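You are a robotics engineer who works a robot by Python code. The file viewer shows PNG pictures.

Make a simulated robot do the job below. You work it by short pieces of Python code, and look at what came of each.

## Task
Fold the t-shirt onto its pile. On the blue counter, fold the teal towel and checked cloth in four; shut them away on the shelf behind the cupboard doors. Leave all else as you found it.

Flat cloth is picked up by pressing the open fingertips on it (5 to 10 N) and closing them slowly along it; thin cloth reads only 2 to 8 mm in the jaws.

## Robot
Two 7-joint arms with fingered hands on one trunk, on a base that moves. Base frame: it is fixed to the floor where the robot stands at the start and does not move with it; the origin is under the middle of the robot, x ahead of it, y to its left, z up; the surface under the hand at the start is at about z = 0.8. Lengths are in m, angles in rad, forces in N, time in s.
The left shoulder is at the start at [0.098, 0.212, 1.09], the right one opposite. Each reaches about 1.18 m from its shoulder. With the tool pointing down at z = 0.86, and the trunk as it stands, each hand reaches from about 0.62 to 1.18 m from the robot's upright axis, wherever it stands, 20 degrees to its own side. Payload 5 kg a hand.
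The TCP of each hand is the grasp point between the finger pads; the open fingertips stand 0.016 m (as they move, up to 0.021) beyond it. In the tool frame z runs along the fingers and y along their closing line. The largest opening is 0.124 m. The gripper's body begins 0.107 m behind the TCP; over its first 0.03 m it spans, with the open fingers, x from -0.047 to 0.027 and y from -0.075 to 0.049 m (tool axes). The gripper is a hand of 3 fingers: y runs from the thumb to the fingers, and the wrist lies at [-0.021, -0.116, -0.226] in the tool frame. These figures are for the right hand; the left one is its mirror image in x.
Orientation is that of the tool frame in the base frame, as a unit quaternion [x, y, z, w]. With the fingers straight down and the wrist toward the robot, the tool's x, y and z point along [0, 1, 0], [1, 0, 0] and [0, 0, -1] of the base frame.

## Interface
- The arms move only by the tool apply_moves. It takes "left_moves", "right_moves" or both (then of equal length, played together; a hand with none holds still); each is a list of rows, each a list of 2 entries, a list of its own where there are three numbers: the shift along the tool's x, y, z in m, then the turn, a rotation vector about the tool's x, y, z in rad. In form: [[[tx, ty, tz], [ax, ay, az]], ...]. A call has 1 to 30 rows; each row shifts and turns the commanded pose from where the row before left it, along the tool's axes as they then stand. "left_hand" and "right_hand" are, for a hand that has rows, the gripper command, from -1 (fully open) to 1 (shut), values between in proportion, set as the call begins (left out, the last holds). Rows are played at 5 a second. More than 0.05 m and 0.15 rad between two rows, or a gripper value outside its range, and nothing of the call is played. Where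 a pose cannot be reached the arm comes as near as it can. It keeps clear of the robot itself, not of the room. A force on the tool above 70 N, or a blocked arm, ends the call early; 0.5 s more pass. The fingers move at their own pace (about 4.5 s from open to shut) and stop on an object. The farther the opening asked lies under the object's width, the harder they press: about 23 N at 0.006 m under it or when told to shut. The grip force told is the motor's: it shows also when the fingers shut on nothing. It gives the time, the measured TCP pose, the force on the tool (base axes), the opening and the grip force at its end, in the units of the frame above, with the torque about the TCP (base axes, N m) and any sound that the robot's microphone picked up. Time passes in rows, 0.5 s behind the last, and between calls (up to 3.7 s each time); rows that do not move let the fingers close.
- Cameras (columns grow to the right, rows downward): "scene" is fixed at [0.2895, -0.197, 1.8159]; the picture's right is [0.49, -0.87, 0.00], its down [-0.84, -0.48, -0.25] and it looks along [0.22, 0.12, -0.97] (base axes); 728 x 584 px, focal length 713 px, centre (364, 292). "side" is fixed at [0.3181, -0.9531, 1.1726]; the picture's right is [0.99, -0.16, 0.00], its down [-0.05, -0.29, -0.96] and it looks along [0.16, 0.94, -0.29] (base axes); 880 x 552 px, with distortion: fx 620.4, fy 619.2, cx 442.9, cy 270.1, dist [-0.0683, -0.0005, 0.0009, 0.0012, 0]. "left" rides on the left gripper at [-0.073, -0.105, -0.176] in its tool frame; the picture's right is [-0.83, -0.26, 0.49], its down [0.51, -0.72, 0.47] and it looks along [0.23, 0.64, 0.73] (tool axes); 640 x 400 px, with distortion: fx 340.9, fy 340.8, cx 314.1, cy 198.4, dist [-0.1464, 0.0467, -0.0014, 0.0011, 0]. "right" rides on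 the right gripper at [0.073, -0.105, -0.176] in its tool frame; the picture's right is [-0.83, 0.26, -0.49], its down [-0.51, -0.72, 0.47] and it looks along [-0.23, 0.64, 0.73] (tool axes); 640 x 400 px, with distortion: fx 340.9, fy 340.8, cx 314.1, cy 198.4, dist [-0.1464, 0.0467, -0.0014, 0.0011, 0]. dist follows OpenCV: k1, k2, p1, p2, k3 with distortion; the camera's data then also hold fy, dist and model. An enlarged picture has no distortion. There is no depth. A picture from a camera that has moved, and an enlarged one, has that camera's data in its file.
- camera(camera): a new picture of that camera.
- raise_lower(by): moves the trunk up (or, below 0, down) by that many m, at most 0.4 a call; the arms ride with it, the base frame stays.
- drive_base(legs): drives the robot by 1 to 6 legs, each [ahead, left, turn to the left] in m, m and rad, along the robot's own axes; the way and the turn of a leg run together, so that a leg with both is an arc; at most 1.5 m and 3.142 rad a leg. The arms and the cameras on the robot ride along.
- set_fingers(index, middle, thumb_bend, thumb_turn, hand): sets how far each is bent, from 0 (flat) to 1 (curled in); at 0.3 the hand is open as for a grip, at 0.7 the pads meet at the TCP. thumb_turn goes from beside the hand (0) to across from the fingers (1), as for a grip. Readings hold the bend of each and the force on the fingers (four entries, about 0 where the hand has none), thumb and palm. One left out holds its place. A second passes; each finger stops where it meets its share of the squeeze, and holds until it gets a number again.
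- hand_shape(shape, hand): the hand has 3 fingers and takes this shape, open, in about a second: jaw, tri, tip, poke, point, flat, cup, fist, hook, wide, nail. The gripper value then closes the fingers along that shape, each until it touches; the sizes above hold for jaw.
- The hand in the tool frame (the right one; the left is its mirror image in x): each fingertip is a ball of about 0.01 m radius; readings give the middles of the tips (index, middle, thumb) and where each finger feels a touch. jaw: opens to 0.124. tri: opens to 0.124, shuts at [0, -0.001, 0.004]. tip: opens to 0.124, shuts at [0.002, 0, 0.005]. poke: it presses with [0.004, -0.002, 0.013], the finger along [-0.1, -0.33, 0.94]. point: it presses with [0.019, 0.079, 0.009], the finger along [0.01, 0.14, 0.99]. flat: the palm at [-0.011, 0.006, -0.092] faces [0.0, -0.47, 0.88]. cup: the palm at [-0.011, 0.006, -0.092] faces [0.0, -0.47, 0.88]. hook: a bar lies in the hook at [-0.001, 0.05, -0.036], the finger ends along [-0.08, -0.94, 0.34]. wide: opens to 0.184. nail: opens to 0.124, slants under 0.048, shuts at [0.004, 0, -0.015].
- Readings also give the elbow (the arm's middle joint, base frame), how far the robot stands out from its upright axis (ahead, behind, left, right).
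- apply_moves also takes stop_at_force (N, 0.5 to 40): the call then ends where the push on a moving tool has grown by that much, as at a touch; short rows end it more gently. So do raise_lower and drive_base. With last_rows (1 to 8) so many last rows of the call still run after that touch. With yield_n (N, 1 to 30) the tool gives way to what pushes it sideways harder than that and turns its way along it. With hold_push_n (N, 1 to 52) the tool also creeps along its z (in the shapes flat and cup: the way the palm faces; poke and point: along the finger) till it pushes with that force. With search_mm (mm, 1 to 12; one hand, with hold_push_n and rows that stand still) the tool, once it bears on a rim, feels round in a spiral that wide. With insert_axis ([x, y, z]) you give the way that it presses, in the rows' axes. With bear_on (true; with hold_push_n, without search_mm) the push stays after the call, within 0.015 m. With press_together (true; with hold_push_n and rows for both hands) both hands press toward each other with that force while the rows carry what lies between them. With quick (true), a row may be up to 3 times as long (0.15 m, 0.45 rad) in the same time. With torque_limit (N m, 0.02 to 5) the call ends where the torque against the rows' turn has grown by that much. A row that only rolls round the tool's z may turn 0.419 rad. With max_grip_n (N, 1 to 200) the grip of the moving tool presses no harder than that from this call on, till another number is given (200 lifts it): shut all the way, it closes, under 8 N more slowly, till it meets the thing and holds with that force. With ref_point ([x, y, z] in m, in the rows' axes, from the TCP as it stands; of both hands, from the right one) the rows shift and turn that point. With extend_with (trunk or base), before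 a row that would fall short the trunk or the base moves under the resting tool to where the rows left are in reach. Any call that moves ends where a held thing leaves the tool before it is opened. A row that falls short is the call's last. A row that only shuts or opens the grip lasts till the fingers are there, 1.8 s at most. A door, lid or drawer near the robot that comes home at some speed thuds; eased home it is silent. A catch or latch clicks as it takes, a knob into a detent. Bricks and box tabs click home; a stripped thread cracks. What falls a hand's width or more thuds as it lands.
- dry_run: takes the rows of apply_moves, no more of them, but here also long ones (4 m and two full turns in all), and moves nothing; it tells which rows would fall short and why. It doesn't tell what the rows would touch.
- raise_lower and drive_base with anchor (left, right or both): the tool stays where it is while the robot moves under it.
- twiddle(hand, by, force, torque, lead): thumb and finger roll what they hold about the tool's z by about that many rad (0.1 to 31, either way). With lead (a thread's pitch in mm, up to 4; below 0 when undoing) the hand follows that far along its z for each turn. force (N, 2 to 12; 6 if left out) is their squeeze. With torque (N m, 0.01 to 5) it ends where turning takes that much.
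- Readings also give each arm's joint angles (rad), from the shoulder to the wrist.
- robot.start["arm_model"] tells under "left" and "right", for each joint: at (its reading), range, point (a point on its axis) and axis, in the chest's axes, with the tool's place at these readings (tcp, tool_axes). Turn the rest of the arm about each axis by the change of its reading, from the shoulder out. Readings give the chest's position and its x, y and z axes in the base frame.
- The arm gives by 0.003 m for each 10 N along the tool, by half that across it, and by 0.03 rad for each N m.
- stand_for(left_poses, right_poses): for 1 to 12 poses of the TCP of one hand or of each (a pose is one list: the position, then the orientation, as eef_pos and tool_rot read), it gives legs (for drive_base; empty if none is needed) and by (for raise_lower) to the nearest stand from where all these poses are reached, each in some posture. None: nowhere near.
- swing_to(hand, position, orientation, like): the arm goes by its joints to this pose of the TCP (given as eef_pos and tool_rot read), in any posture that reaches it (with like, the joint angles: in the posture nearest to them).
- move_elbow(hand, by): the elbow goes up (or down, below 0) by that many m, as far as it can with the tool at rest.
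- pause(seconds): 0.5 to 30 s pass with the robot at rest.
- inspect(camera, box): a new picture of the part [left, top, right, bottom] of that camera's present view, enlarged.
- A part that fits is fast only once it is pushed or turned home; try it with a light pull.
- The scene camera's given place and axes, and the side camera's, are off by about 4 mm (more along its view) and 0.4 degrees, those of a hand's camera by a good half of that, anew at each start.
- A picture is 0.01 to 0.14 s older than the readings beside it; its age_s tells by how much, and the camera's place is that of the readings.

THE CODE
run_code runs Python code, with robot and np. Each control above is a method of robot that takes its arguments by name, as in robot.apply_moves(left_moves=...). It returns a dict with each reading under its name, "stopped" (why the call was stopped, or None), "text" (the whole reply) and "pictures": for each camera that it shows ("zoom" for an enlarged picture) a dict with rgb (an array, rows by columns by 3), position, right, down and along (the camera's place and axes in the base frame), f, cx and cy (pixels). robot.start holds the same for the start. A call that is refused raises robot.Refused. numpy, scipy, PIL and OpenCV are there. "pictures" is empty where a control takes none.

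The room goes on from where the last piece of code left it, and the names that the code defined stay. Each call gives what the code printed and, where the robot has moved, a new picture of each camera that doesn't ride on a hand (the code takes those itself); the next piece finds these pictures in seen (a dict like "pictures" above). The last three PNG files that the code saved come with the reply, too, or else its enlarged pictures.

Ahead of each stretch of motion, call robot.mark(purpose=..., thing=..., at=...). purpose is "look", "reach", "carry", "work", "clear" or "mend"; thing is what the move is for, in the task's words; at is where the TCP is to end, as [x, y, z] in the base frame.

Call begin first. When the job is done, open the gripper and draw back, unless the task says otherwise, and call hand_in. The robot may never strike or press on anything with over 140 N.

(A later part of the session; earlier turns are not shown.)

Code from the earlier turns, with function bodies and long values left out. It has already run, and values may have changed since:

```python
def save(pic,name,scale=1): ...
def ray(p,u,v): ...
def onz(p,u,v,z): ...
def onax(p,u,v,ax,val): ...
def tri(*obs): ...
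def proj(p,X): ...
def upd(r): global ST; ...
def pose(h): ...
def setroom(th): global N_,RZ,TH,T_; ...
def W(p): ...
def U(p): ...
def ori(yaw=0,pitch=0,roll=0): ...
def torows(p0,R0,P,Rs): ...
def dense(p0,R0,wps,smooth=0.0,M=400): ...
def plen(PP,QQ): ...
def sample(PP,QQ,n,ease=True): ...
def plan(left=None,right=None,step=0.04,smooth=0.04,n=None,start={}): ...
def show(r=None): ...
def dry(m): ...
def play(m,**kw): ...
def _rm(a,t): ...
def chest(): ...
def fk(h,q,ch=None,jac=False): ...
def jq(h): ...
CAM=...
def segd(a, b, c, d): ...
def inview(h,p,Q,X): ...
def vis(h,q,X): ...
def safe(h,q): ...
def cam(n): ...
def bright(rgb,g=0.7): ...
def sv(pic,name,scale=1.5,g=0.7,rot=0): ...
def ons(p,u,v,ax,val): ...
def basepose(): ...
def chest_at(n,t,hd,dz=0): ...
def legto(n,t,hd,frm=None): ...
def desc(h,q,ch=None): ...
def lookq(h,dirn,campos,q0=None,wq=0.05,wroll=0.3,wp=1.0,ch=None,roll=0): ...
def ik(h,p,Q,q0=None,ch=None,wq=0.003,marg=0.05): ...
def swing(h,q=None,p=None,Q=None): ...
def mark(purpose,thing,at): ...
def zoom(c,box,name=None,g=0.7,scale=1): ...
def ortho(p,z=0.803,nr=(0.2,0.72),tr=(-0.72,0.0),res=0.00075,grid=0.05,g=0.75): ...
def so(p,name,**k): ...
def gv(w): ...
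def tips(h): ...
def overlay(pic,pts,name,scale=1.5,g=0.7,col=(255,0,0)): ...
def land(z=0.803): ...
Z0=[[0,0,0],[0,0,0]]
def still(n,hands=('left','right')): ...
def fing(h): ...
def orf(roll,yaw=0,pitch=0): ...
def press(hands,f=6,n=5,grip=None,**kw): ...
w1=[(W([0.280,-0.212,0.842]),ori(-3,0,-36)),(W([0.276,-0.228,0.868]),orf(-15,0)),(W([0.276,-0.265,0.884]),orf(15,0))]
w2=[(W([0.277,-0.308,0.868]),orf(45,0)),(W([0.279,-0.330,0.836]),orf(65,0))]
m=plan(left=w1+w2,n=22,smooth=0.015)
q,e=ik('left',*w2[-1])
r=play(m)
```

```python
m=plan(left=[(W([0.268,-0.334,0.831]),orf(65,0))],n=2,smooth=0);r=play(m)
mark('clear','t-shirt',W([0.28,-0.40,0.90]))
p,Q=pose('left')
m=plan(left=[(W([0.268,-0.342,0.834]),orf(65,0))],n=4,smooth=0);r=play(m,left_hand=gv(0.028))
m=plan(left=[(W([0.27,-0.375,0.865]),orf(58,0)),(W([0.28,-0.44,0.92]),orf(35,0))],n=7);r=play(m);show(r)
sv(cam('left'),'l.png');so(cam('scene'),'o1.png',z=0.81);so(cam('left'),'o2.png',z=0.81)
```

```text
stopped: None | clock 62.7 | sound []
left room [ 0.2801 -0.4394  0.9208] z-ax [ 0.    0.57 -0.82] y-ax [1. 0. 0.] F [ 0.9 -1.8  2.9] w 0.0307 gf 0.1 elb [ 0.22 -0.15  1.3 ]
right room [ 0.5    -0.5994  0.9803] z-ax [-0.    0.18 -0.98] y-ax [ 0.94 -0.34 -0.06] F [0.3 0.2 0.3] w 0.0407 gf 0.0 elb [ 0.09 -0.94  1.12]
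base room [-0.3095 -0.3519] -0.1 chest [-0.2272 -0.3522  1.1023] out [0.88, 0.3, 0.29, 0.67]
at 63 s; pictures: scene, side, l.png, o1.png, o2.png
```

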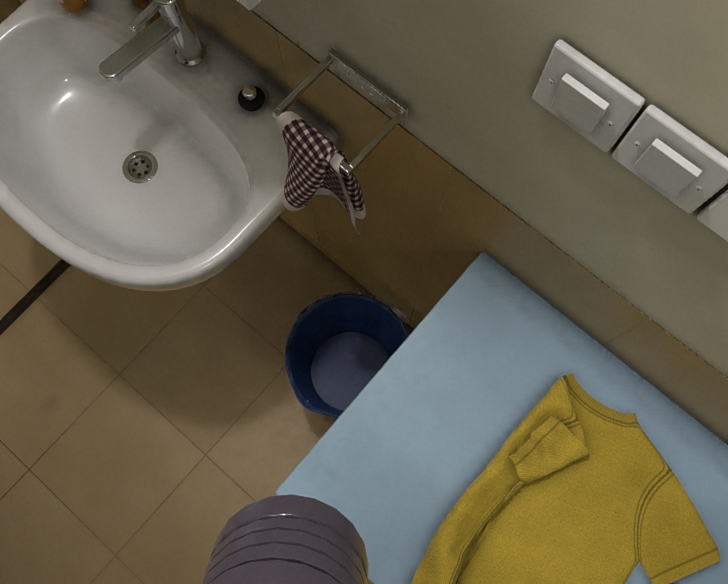

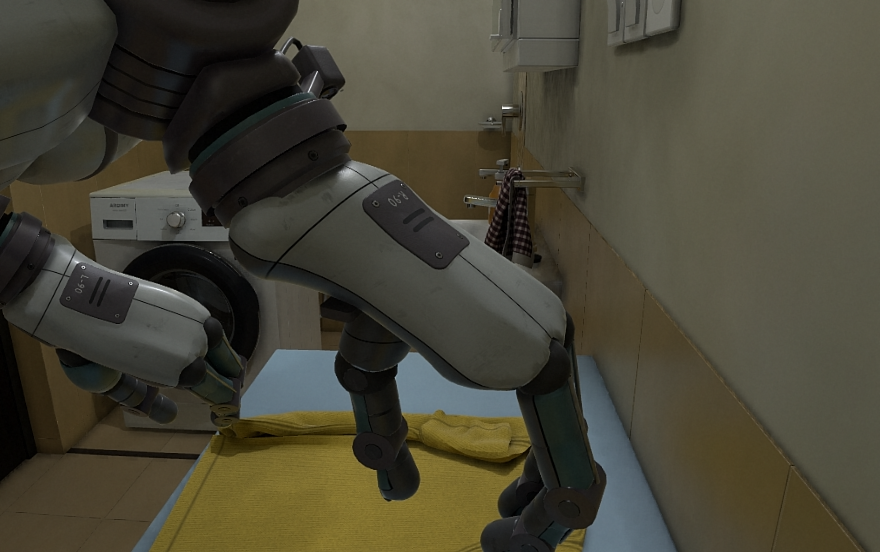

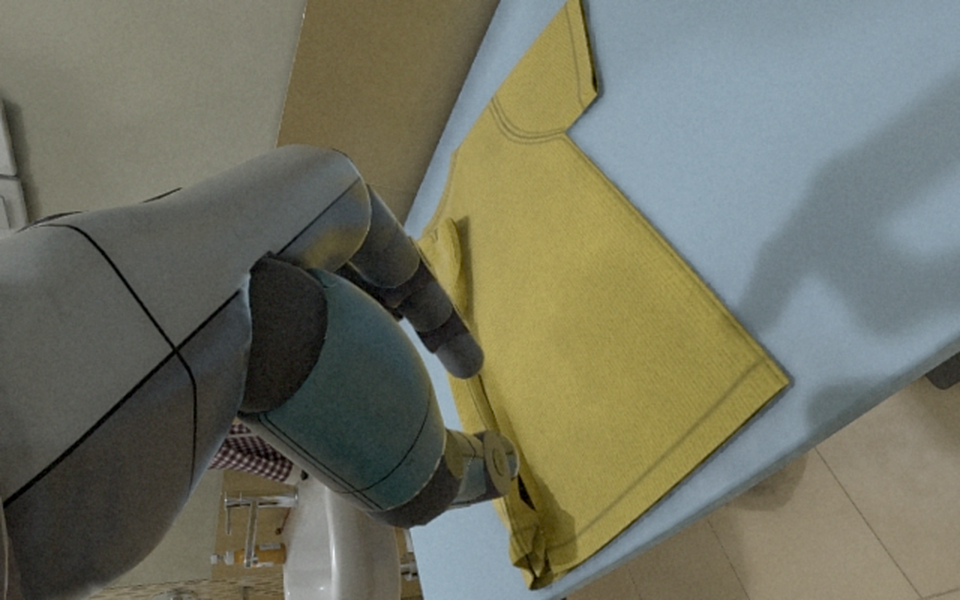

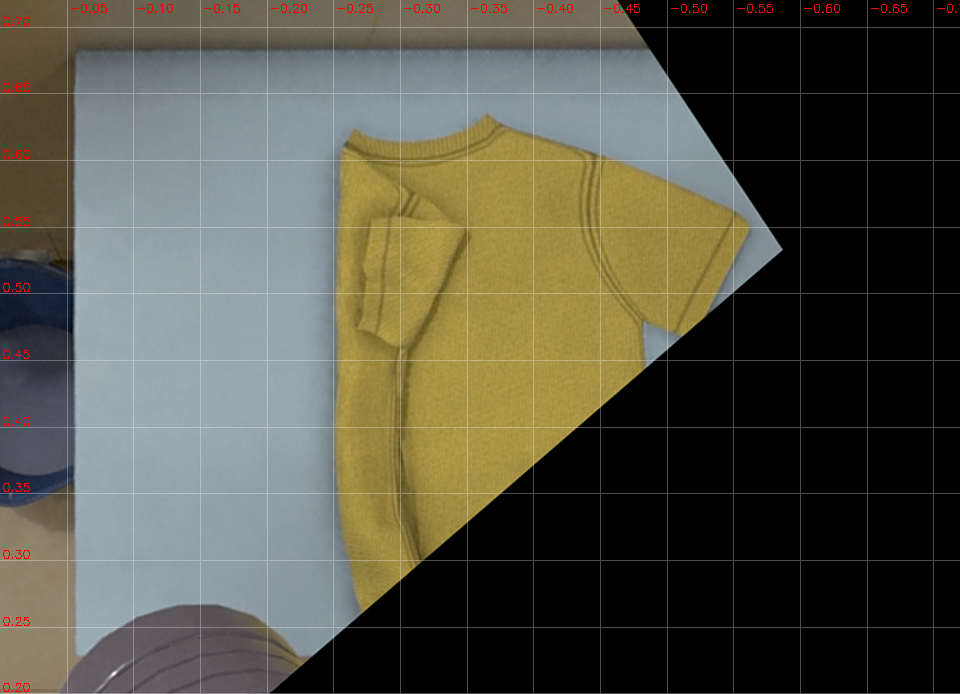

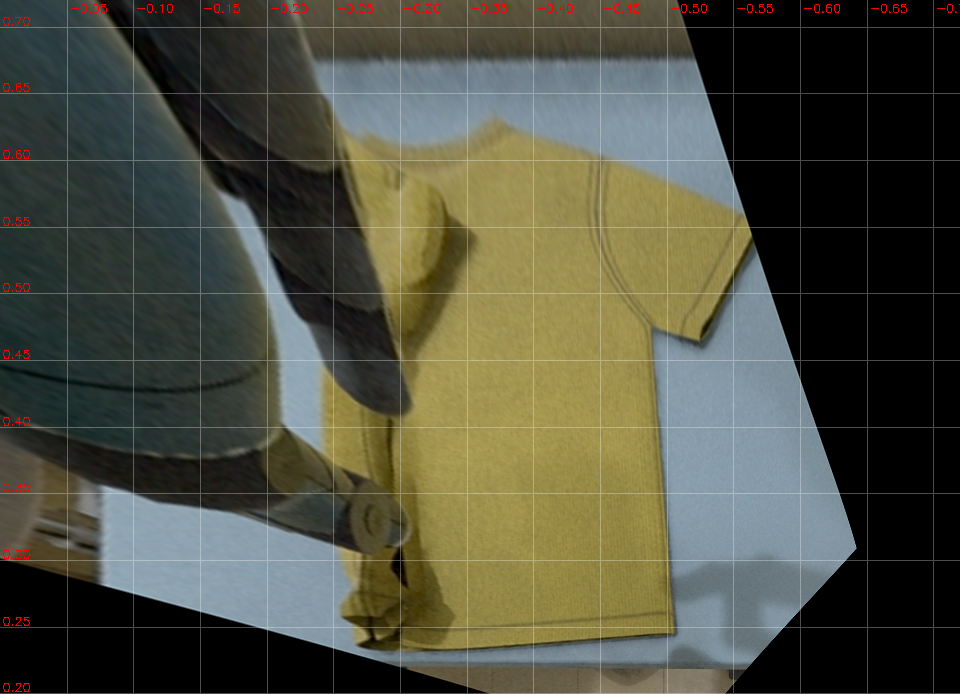

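```python
zoom('left',[290,290,450,400],'z.png',scale=2);zoom('side',[180,380,340,480],'z2.png',scale=1.3);
Lc=cam('left')
for nm,u,v in[('hemR',789,384),('armR',566,133),('cuf1',597,95)]: print(nm,ons(Lc,u/1.5,v/1.5,2,0.807))
Rc=cam('right')
for nm,u,v in[('armR',191,507),('cuf1',250,529),('cuf2',328,409),('neckR',73,268)]: print(nm,ons(Rc,u/1.5,v/1.5,2,0.807))
Sc=cam('scene')
for nm,u,v in[('armR',638,562),('cuf2',719,565),('neckR',635,413),('neckL',570,374)]: print(nm,ons(Sc,u,v,2,0.807))
```

```text
hemR [ 0.2453 -0.5033  0.807 ]
armR [ 0.4763 -0.4875  0.807 ]
cuf1 [ 0.4675 -0.5229  0.807 ]
armR [ 0.4771 -0.4694  0.807 ]
cuf1 [ 0.4659 -0.5073  0.807 ]
cuf2 [ 0.551  -0.5497  0.807 ]
neckR [ 0.6376 -0.3493  0.807 ]
armR [ 0.4783 -0.4832  0.807 ]
cuf2 [ 0.5456 -0.5669  0.807 ]
neckR [ 0.6363 -0.3661  0.807 ]
neckL [ 0.6208 -0.2645  0.807 ]
at 63 s; pictures: z.png, z2.png
```

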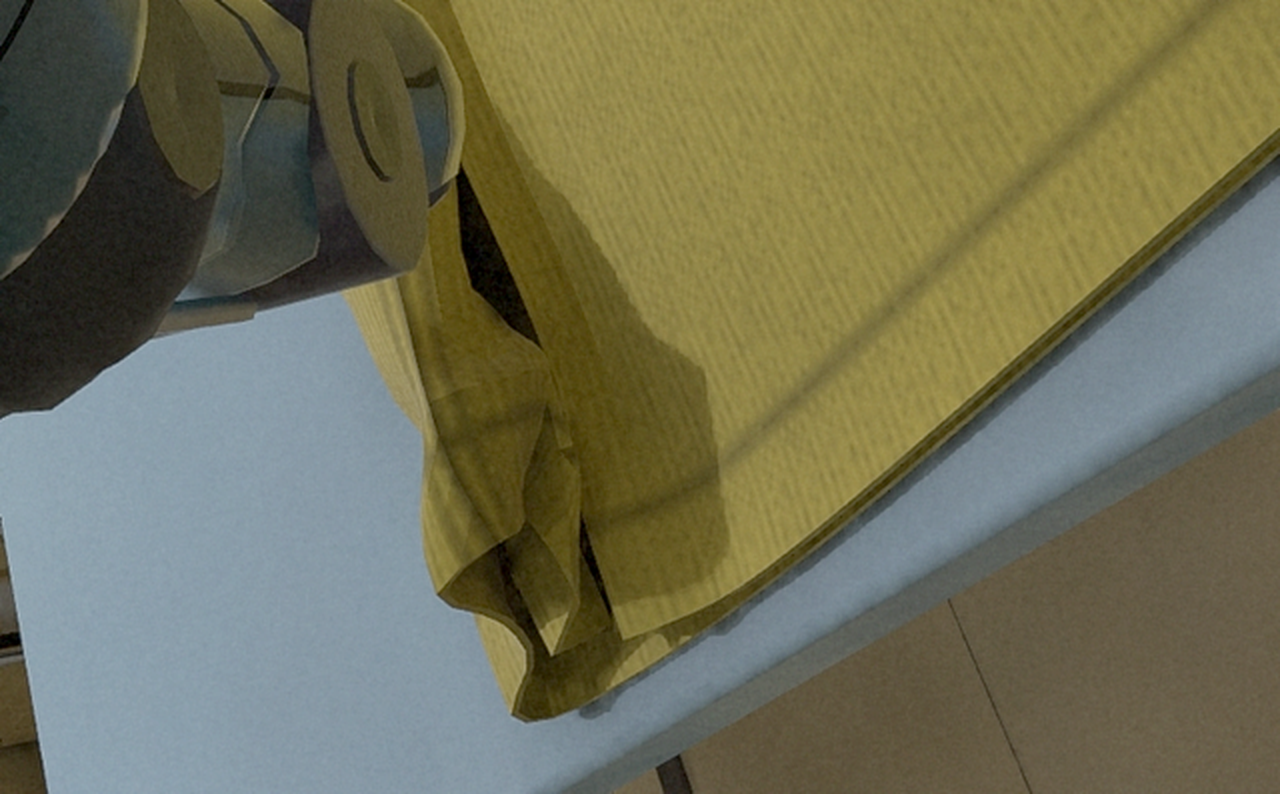

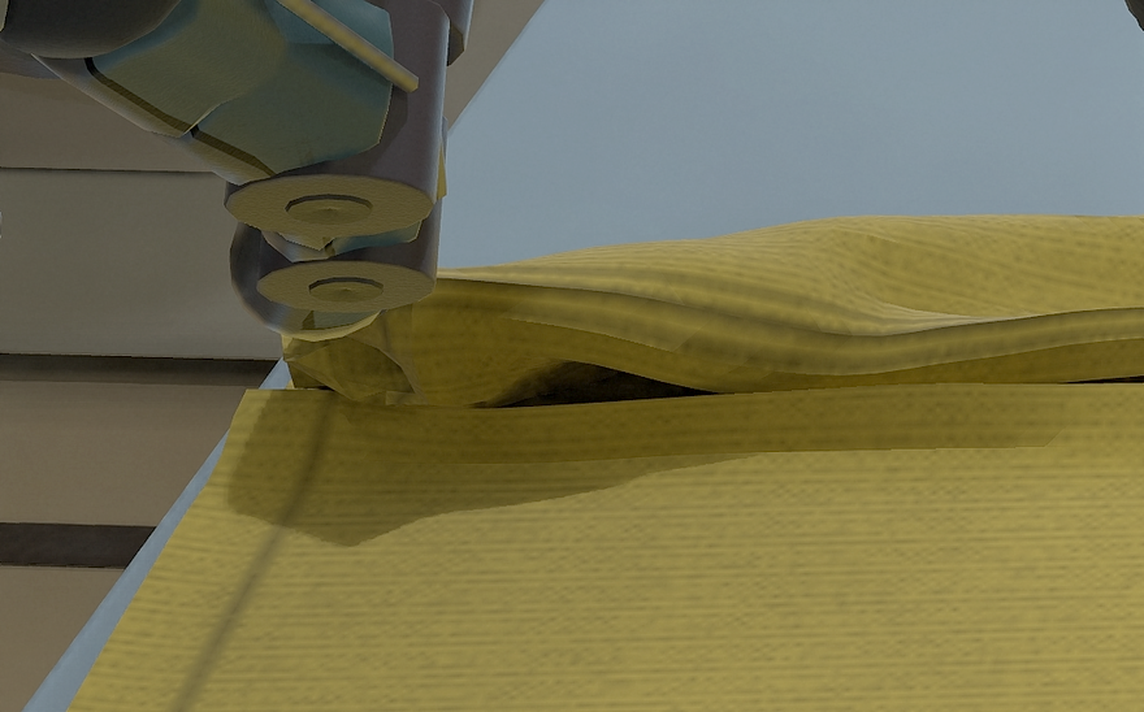

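```python
def caps(h,q,ch=None):
    p,Q,pts=fk(h,q,ch);e=pts[3];w=pts[5];c=p+Q@CAM[h]['p'];f=e+(w-e)*0.68
    return {'upper':(pts[1],e,0.055),'elbow':(e,e,0.07),'fore':(e,w,0.045),'bulge':(f,f,0.078),'wrist':(w,pts[6],0.058),'palm':(pts[6],p+Q@np.array([0,0.02,-0.09]),0.035),'fing':(p+Q@np.array([0,0,-0.08]),p,0.03),'cam':(c,c,0.025)}
def armgap(ql,qr,ch=None):
    A=caps('left',ql,ch);B=caps('right',qr,ch)
    return min((round(segd(a[0],a[1],b[0],b[1])-a[2]-b[2],3),k,l) for k,a in A.items() for l,b in B.items())
def check(wl,wr,ch=None):
    ql,qr=jq('left'),jq('right')
    for a,b in zip(wl,wr):
        ql,e1=ik('left',*a,ql,ch);qr,e2=ik('right',*b,qr,ch)
        print('err',round(e1,3),round(e2,3),armgap(ql,qr,ch));desc('left',ql,ch);desc('right',qr,ch)
gL=(W([0.274,-0.496,0.836]),ori(4,0,33));gR=(W([0.507,-0.522,0.836]),ori(-16,0,35))
check([gL,(W([0.272,-0.43,0.88]),orf(-15,2)),(W([0.268,-0.37,0.835]),orf(-66,2))],[gR,(W([0.50,-0.40,0.93]),orf(-12,-10)),(W([0.495,-0.295,0.85]),orf(-58,-8))])
m=plan(left=[gL],right=[(W([0.507,-0.55,0.88]),gR[1]),gR],n=10);d=dry(m)
```

```text
err 0.0 0.0 (np.float64(0.023), 'wrist', 'bulge')
 q [ 2.53 -0.09 -1.95  1.87  1.35 -1.81  1.78] tcp [ 0.27 -0.5   0.84] cam [ 0.18 -0.66  0.94] along [ 0.6   0.63 -0.49] right [-0.23 -0.45 -0.86] elb [ 0.24 -0.22  1.23] wr [ 0.17 -0.61  1.04]
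 q [ 1.9   1.03 -1.38  1.95  0.87 -0.86  1.6 ] tcp [ 0.51 -0.52  0.84] cam [ 0.39 -0.53  1.02] along [ 0.68  0.04 -0.73] right [-0.01 -1.   -0.07] elb [ 0.05 -0.96  1.02] wr [ 0.36 -0.63  1.01]
err 0.0 0.0 (np.float64(0.074), 'wrist', 'bulge')
 q [ 2.41  0.55 -1.77  2.34  0.95 -1.36  2.04] tcp [ 0.27 -0.43  0.88] cam [ 0.17 -0.46  1.07] along [ 0.63  0.05 -0.77] right [-0.23 -0.94 -0.26] elb [0.21 0.08 1.17] wr [ 0.16 -0.36  1.09]
 q [ 2.31  0.51 -1.59  1.79  0.97 -1.67  1.34] tcp [ 0.5  -0.4   0.93] cam [ 0.41 -0.28  1.08] along [ 0.59 -0.48 -0.64] right [ 0.11 -0.74  0.66] elb [ 0.22 -0.77  1.14] wr [ 0.38 -0.35  1.15]
err 0.0 0.0 (np.float64(0.063), 'palm', 'bulge')
 q [ 1.67  1.07 -1.49  2.39  0.14 -0.52  2.41] tcp [ 0.27 -0.37  0.84] cam [ 0.17 -0.24  0.98] along [ 0.63 -0.56 -0.53] right [-0.23 -0.79  0.57] elb [0.02 0.26 0.96] wr [ 0.15 -0.16  0.91]
 q [ 2.36 -0.08 -2.05  1.38  0.93 -1.96  1.16] tcp [ 0.49 -0.3   0.85] cam [ 0.4  -0.1   0.87] along [ 0.6  -0.79 -0.12] right [ 0.14 -0.04  0.99] elb [ 0.26 -0.49  1.15] wr [ 0.38 -0.11  0.97]
every row is in reach
left fingertips at the last pose, as now bent (base frame): [[0.194, -0.542, 0.83], [0.164, -0.559, 0.89], [0.146, -0.535, 0.833]]
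right fingertips at the last pose, as now bent (base frame): [[0.425, -0.618, 0.837], [0.416, -0.636, 0.823], [0.367, -0.597, 0.834]]
at 63 s; pictures: scene, side
```

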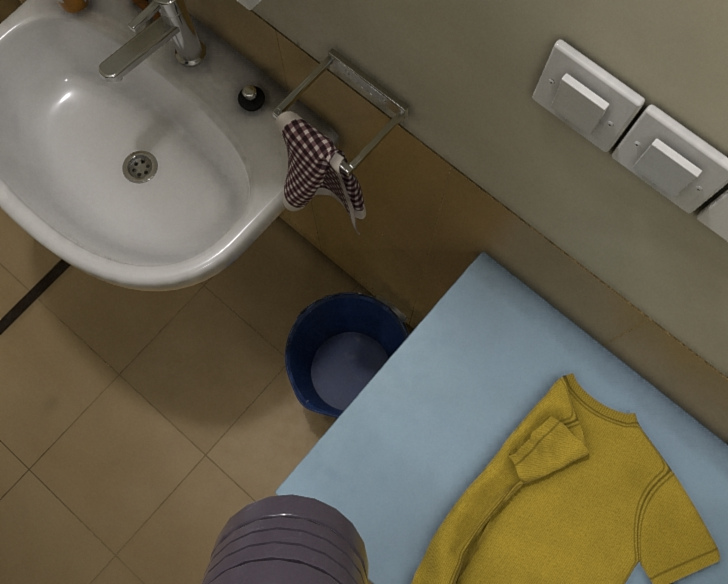

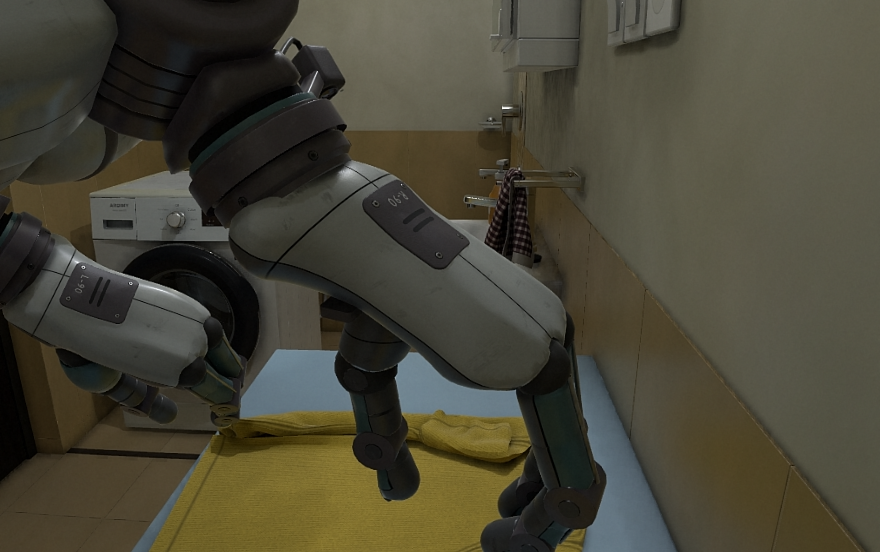

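```python
gL=(W([0.274,-0.494,0.836]),ori(-3,1.5,32));gR=(W([0.508,-0.520,0.836]),ori(-9,1.5,37))
check([gL],[gR])
mark('reach','t-shirt',gR[0])
r=upd(robot.hand_shape(shape='tip',hand='right'))
m=plan(left=[(W([0.275,-0.495,0.875]),gL[1]),gL],right=[(W([0.507,-0.54,0.89]),gR[1]),gR],n=15)
r=play(m,right_hand=gv(0.028));show(r)
T,G=land(0.807);print(np.array([U(x) for x in T]))
overlay(cam('left'),np.r_[T[[0,2]],G[[0,2]]],'l.png');overlay(cam('right'),np.r_[T[[3,5]],G[[3,5]]],'r.png')
```

```text
err 0.0 0.0 (np.float64(0.06), 'cam', 'bulge')
 q [ 2.55 -0.07 -1.96  1.95  1.26 -1.76  1.75] tcp [ 0.27 -0.49  0.84] cam [ 0.16 -0.64  0.94] along [ 0.68  0.55 -0.48] right [-0.26 -0.43 -0.86] elb [ 0.24 -0.21  1.24] wr [ 0.15 -0.59  1.04]
 q [ 1.89  1.05 -1.38  1.91  0.99 -0.72  1.42] tcp [ 0.51 -0.52  0.84] cam [ 0.39 -0.55  1.02] along [ 0.69  0.15 -0.7 ] right [ 0.11 -0.99 -0.1 ] elb [ 0.05 -0.96  1.02] wr [ 0.37 -0.65  1.  ]
stopped: None | clock 67.9 | sound []
left room [ 0.2744 -0.4936  0.8355] z-ax [ 0.05  0.53 -0.85] y-ax [ 1.   -0.05  0.03] F [ 0.7 -1.8  2.8] w 0.0307 gf 0.2 elb [ 0.26 -0.19  1.19]
right room [ 0.5091 -0.521   0.8362] z-ax [ 0.12  0.59 -0.8 ] y-ax [ 0.99 -0.16  0.03] F [0.5 0.1 1.1] w 0.0297 gf 0.0 elb [ 0.05 -0.96  1.02]
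base room [-0.3095 -0.3519] -0.1 chest [-0.2271 -0.3524  1.102 ] out [0.87, 0.3, 0.28, 0.7]
[[ 0.2985 -0.4937  0.8301]
 [ 0.2679 -0.512   0.8905]
 [ 0.2494 -0.4912  0.8325]
 [ 0.5318 -0.5203  0.8339]
 [ 0.4968 -0.5631  0.8749]
 [ 0.4858 -0.5147  0.833 ]]
at 68 s; pictures: scene, side, l.png, r.png
```

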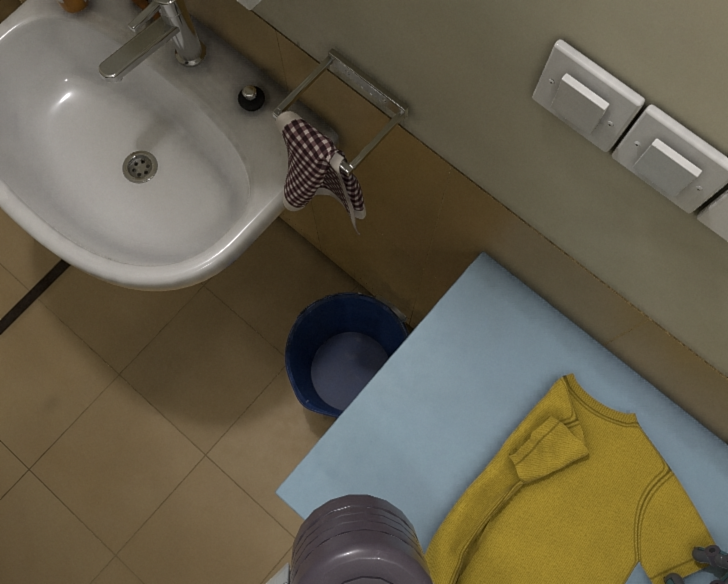

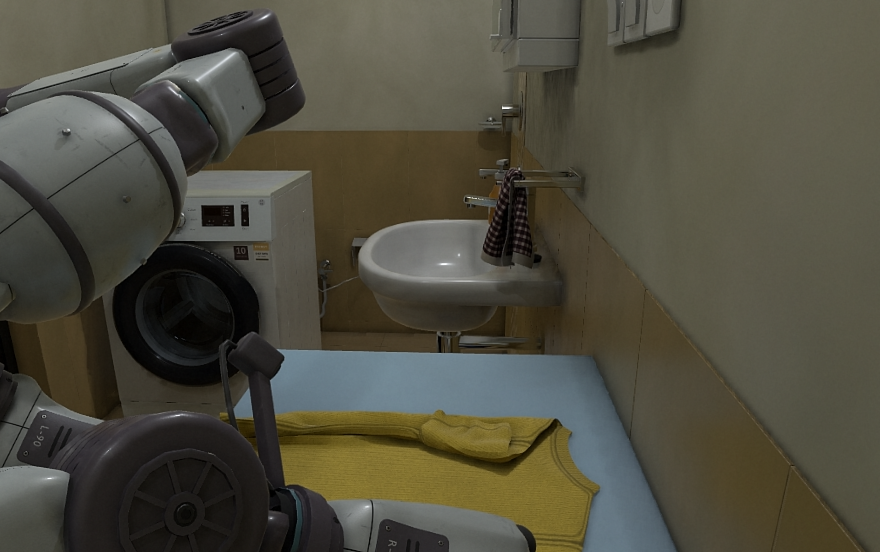

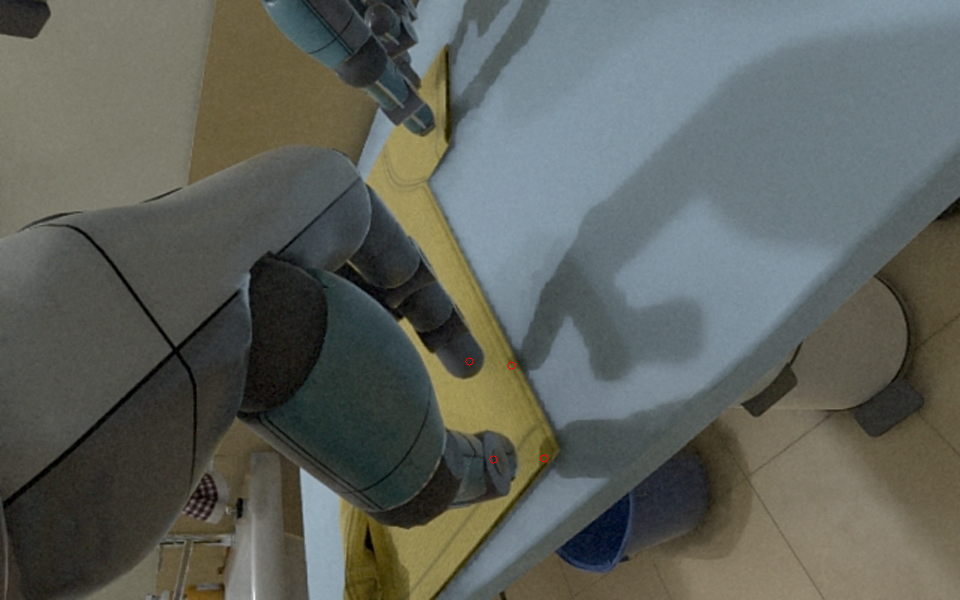

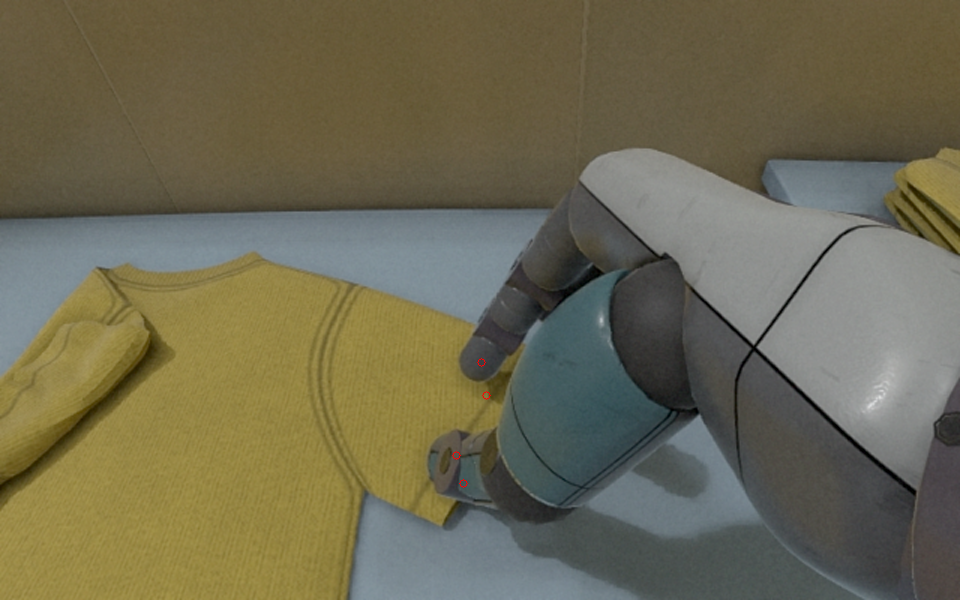

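```python
def press(hands,f=6,n=5,grip=None,pre=None,**kw):
    a=still(n,hands)
    if pre: a={k:pre[k]+v for k,v in a.items()}
    ax=np.mean([pose(h)[1].inv().apply([0,0,-1]) for h in hands],0);ax/=np.linalg.norm(ax)
    if ax[2]<0.995: a['insert_axis']=[float(x) for x in ax]
    if grip is not None:
        for h in hands:a[h+'_hand']=grip
    return upd(robot.apply_moves(**a,hold_push_n=f,**kw))
mark('work','t-shirt',W([0.508,-0.521,0.82]))
m=plan(left=[(W([0.277,-0.492,0.825]),ori(-3,3,32))],right=[(W([0.508,-0.521,0.825]),gR[1])],n=2,smooth=0)
r=press(('left','right'),7,n=4,pre=m);show(r)
r=press(('left','right'),7,n=6,grip=1);show(r)
sv(cam('left'),'l.png');sv(cam('right'),'r.png');so(cam('scene'),'o1.png',z=0.81)
```

```text
stopped: None | clock 69.6 | sound []
left room [ 0.2764 -0.4927  0.8259] z-ax [ 0.08  0.52 -0.85] y-ax [ 1.   -0.06  0.05] F [ 0.7 -2.   2.6] w 0.0307 gf 0.1 elb [ 0.26 -0.19  1.18]
right room [ 0.507  -0.5209  0.824 ] z-ax [ 0.12  0.59 -0.8 ] y-ax [ 0.99 -0.16  0.02] F [ 0.6 -0.5  3.9] w 0.0234 gf 1.9 elb [ 0.05 -0.96  1.01]
base room [-0.3095 -0.3519] -0.1 chest [-0.2275 -0.3524  1.1021] out [0.87, 0.3, 0.28, 0.7]
stopped: None | clock 72.7 | sound []
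left room [ 0.2761 -0.4922  0.8218] z-ax [ 0.08  0.52 -0.85] y-ax [ 1.   -0.06  0.05] F [ 0.7 -2.1  3.1] w 0.0 gf 20.9 elb [ 0.26 -0.19  1.18]
right room [ 0.5073 -0.5205  0.8234] z-ax [ 0.11  0.6  -0.79] y-ax [ 0.99 -0.16  0.03] F [-0.3  1.2  6.8] w 0.0073 gf 23.0 elb [ 0.05 -0.96  1.01]
base room [-0.3095 -0.3519] -0.1 chest [-0.2279 -0.3521  1.102 ] out [0.86, 0.3, 0.28, 0.7]
at 73 s; pictures: scene, side, l.png, r.png, o1.png
```

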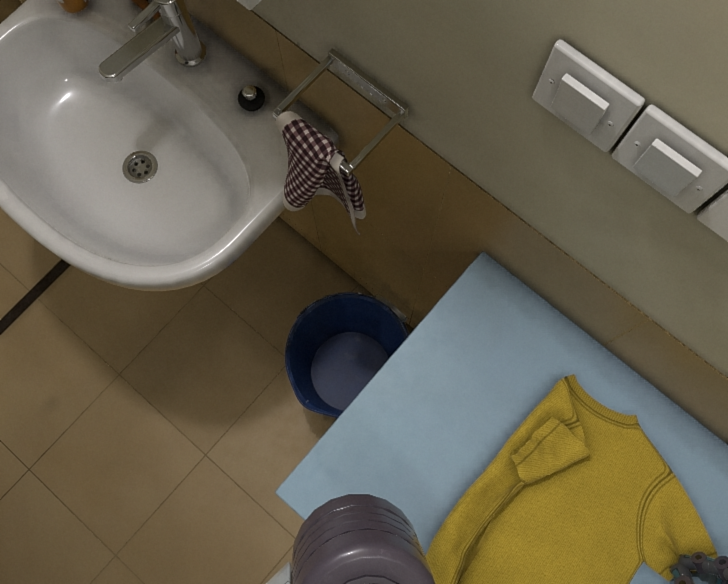

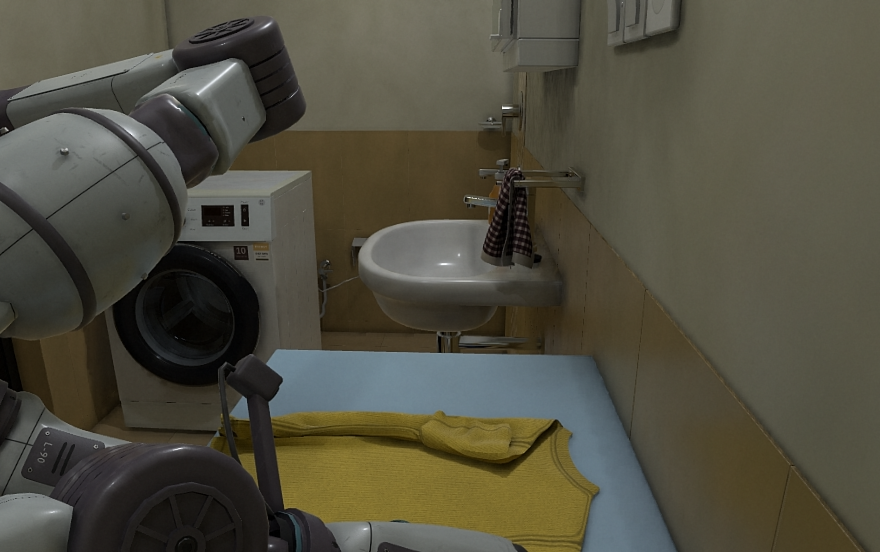

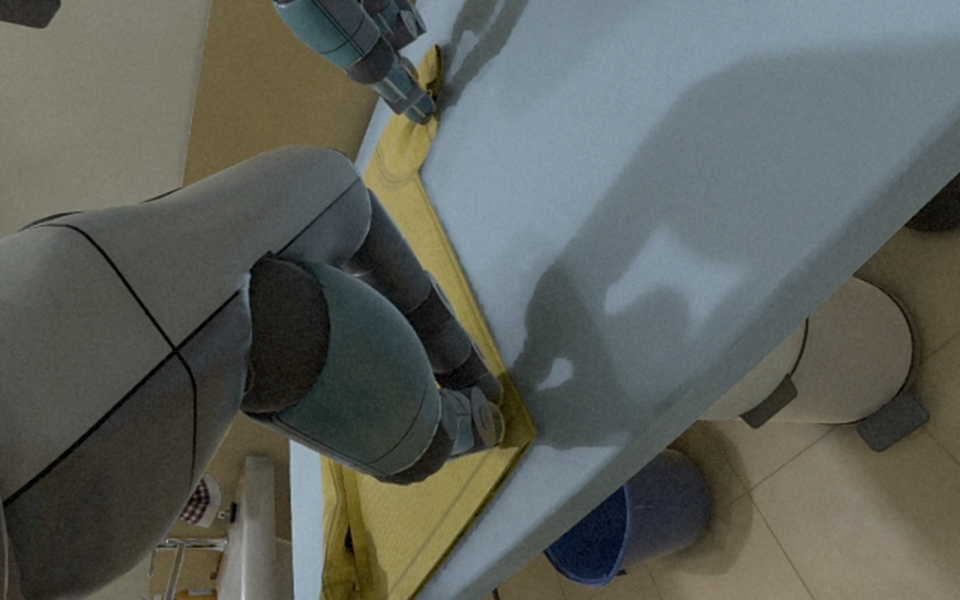

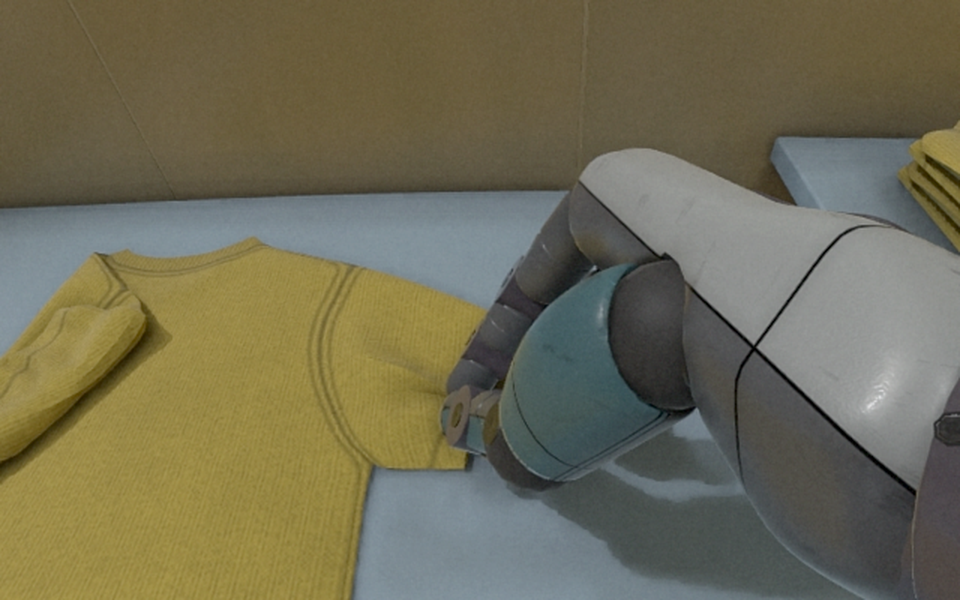

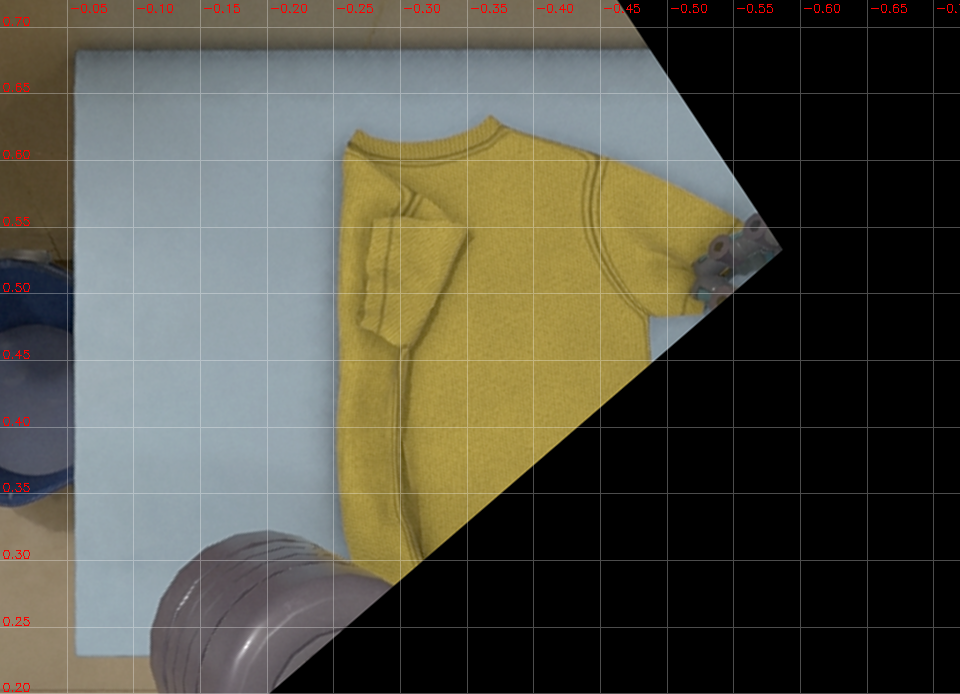

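```python
mark('mend','t-shirt',W([0.276,-0.492,0.815]))
r=upd(robot.apply_moves(**still(4,('left',)),left_hand=gv(0.028)));fing('left')
r=press(('left',),8.5,n=6);show(r);fing('left')
sv(cam('left'),'l.png')
```

```text
left tips [[-0.0019, 0.0169, 0.0041], [0.012, -0.0041, -0.0666], [0.0007, -0.0103, 0.0012]] ff [0.0, 0.1, 0.1, 0.1, 0.0, 0.0] bend [0.65, 0.98, 0.66, 1.0]
stopped: None | clock 76.0 | sound []
left room [ 0.2762 -0.493   0.8208] z-ax [ 0.07  0.52 -0.85] y-ax [ 1.   -0.06  0.05] F [ 0.1 -2.5  7.2] w 0.0167 gf 0.4 elb [ 0.26 -0.19  1.18]
right room [ 0.5073 -0.5206  0.8234] z-ax [ 0.11  0.6  -0.79] y-ax [ 0.99 -0.16  0.03] F [0.2 1.1 6.7] w 0.0073 gf 22.8 elb [ 0.05 -0.96  1.01]
base room [-0.3095 -0.3519] -0.2 chest [-0.2281 -0.3521  1.102 ] out [0.86, 0.3, 0.28, 0.7]
left tips [[-0.0015, 0.0207, 0.0046], [0.0134, -0.0047, -0.0579], [0.0009, -0.0128, 0.003]] ff [0.0, 0.1, 0.1, 0.0, 2.3, 0.0] bend [0.62, 0.94, 0.68, 1.0]
at 76 s; pictures: scene, side, l.png
```

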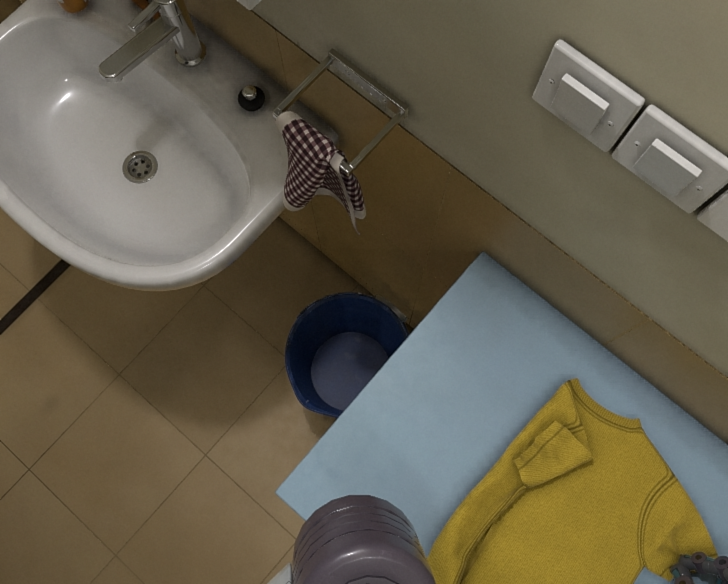

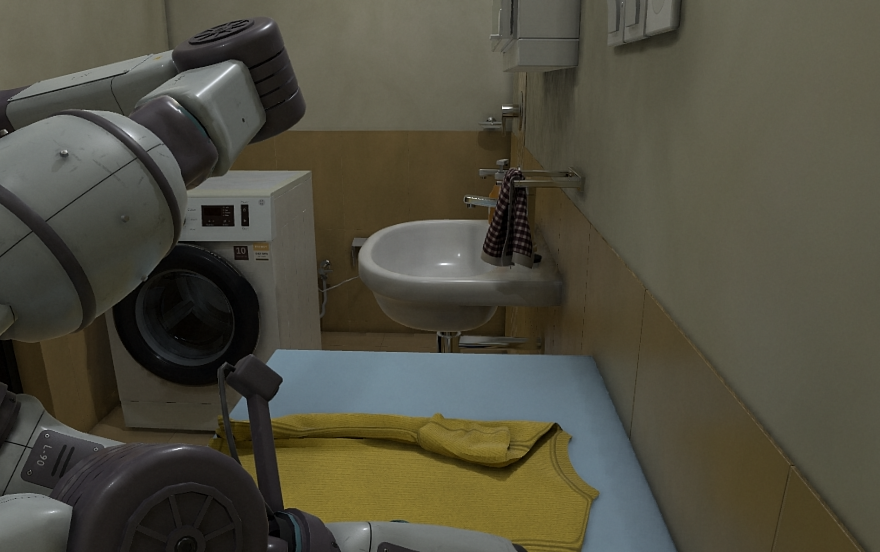

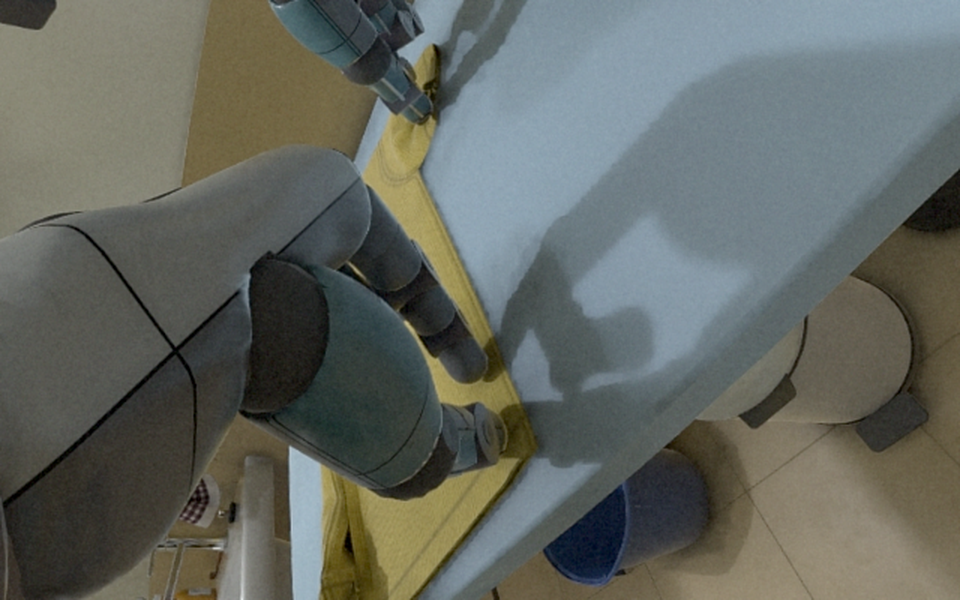

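```python
m=plan(left=[(W([0.274,-0.493,0.827]),ori(-3,1,32))],n=2,smooth=0);m['left_moves']+=[Z0]*2
r=play(m,left_hand=gv(0.031));fing('left')
r=press(('left',),9,n=6);show(r);fing('left')
La=cam('left')
r=press(('left',),9,n=6,grip=1);show(r);fing('left')
sv(La,'l0.png');sv(cam('left'),'l.png');so(cam('scene'),'o1.png',z=0.81)
```

```text
left tips [[-0.0003, 0.0248, 0.0056], [0.0129, -0.0034, -0.0569], [0.0, -0.0256, 0.0033]] ff [0.0, 0.0, 0.0, 0.0, 0.0, 0.0] bend [0.59, 0.93, 0.6, 1.0]
stopped: None | clock 78.7 | sound []
left room [ 0.274  -0.4921  0.8209] z-ax [ 0.04  0.53 -0.84] y-ax [ 1.   -0.05  0.02] F [ 0.8 -2.5  7.7] w 0.0308 gf 0.0 elb [ 0.26 -0.19  1.17]
right room [ 0.5074 -0.5206  0.8235] z-ax [ 0.11  0.6  -0.79] y-ax [ 0.99 -0.16  0.03] F [0.2 1.3 6.7] w 0.0073 gf 23.0 elb [ 0.05 -0.96  1.01]
base room [-0.3095 -0.3519] -0.2 chest [-0.2281 -0.3521  1.102 ] out [0.86, 0.3, 0.28, 0.7]
left tips [[-0.0003, 0.0248, 0.0056], [0.0129, -0.0034, -0.0569], [0.0009, -0.0259, 0.0036]] ff [0.1, 0.1, 0.0, 0.1, 1.5, 0.0] bend [0.59, 0.93, 0.61, 1.0]
stopped: None | clock 81.7 | sound []
left room [ 0.2744 -0.4924  0.8221] z-ax [ 0.05  0.54 -0.84] y-ax [ 1.   -0.05  0.03] F [ 2.  -1.1  9.7] w 0.0 gf 23.4 elb [ 0.26 -0.19  1.17]
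right room [ 0.5072 -0.5205  0.8235] z-ax [ 0.11  0.6  -0.79] y-ax [ 0.99 -0.16  0.03] F [0.2 0.9 6.5] w 0.0073 gf 22.8 elb [ 0.05 -0.96  1.01]
base room [-0.3095 -0.3519] -0.1 chest [-0.2282 -0.3519  1.102 ] out [0.86, 0.3, 0.28, 0.7]
left tips [[-0.0024, 0.0109, 0.007], [0.0131, -0.0028, -0.0714], [0.0009, -0.0092, 0.0038]] ff [3.8, 0.0, 0.1, 0.1, 0.0, 0.0] bend [0.64, 1.0, 0.7, 1.0]
at 82 s; pictures: scene, side, l0.png, l.png, o1.png
```

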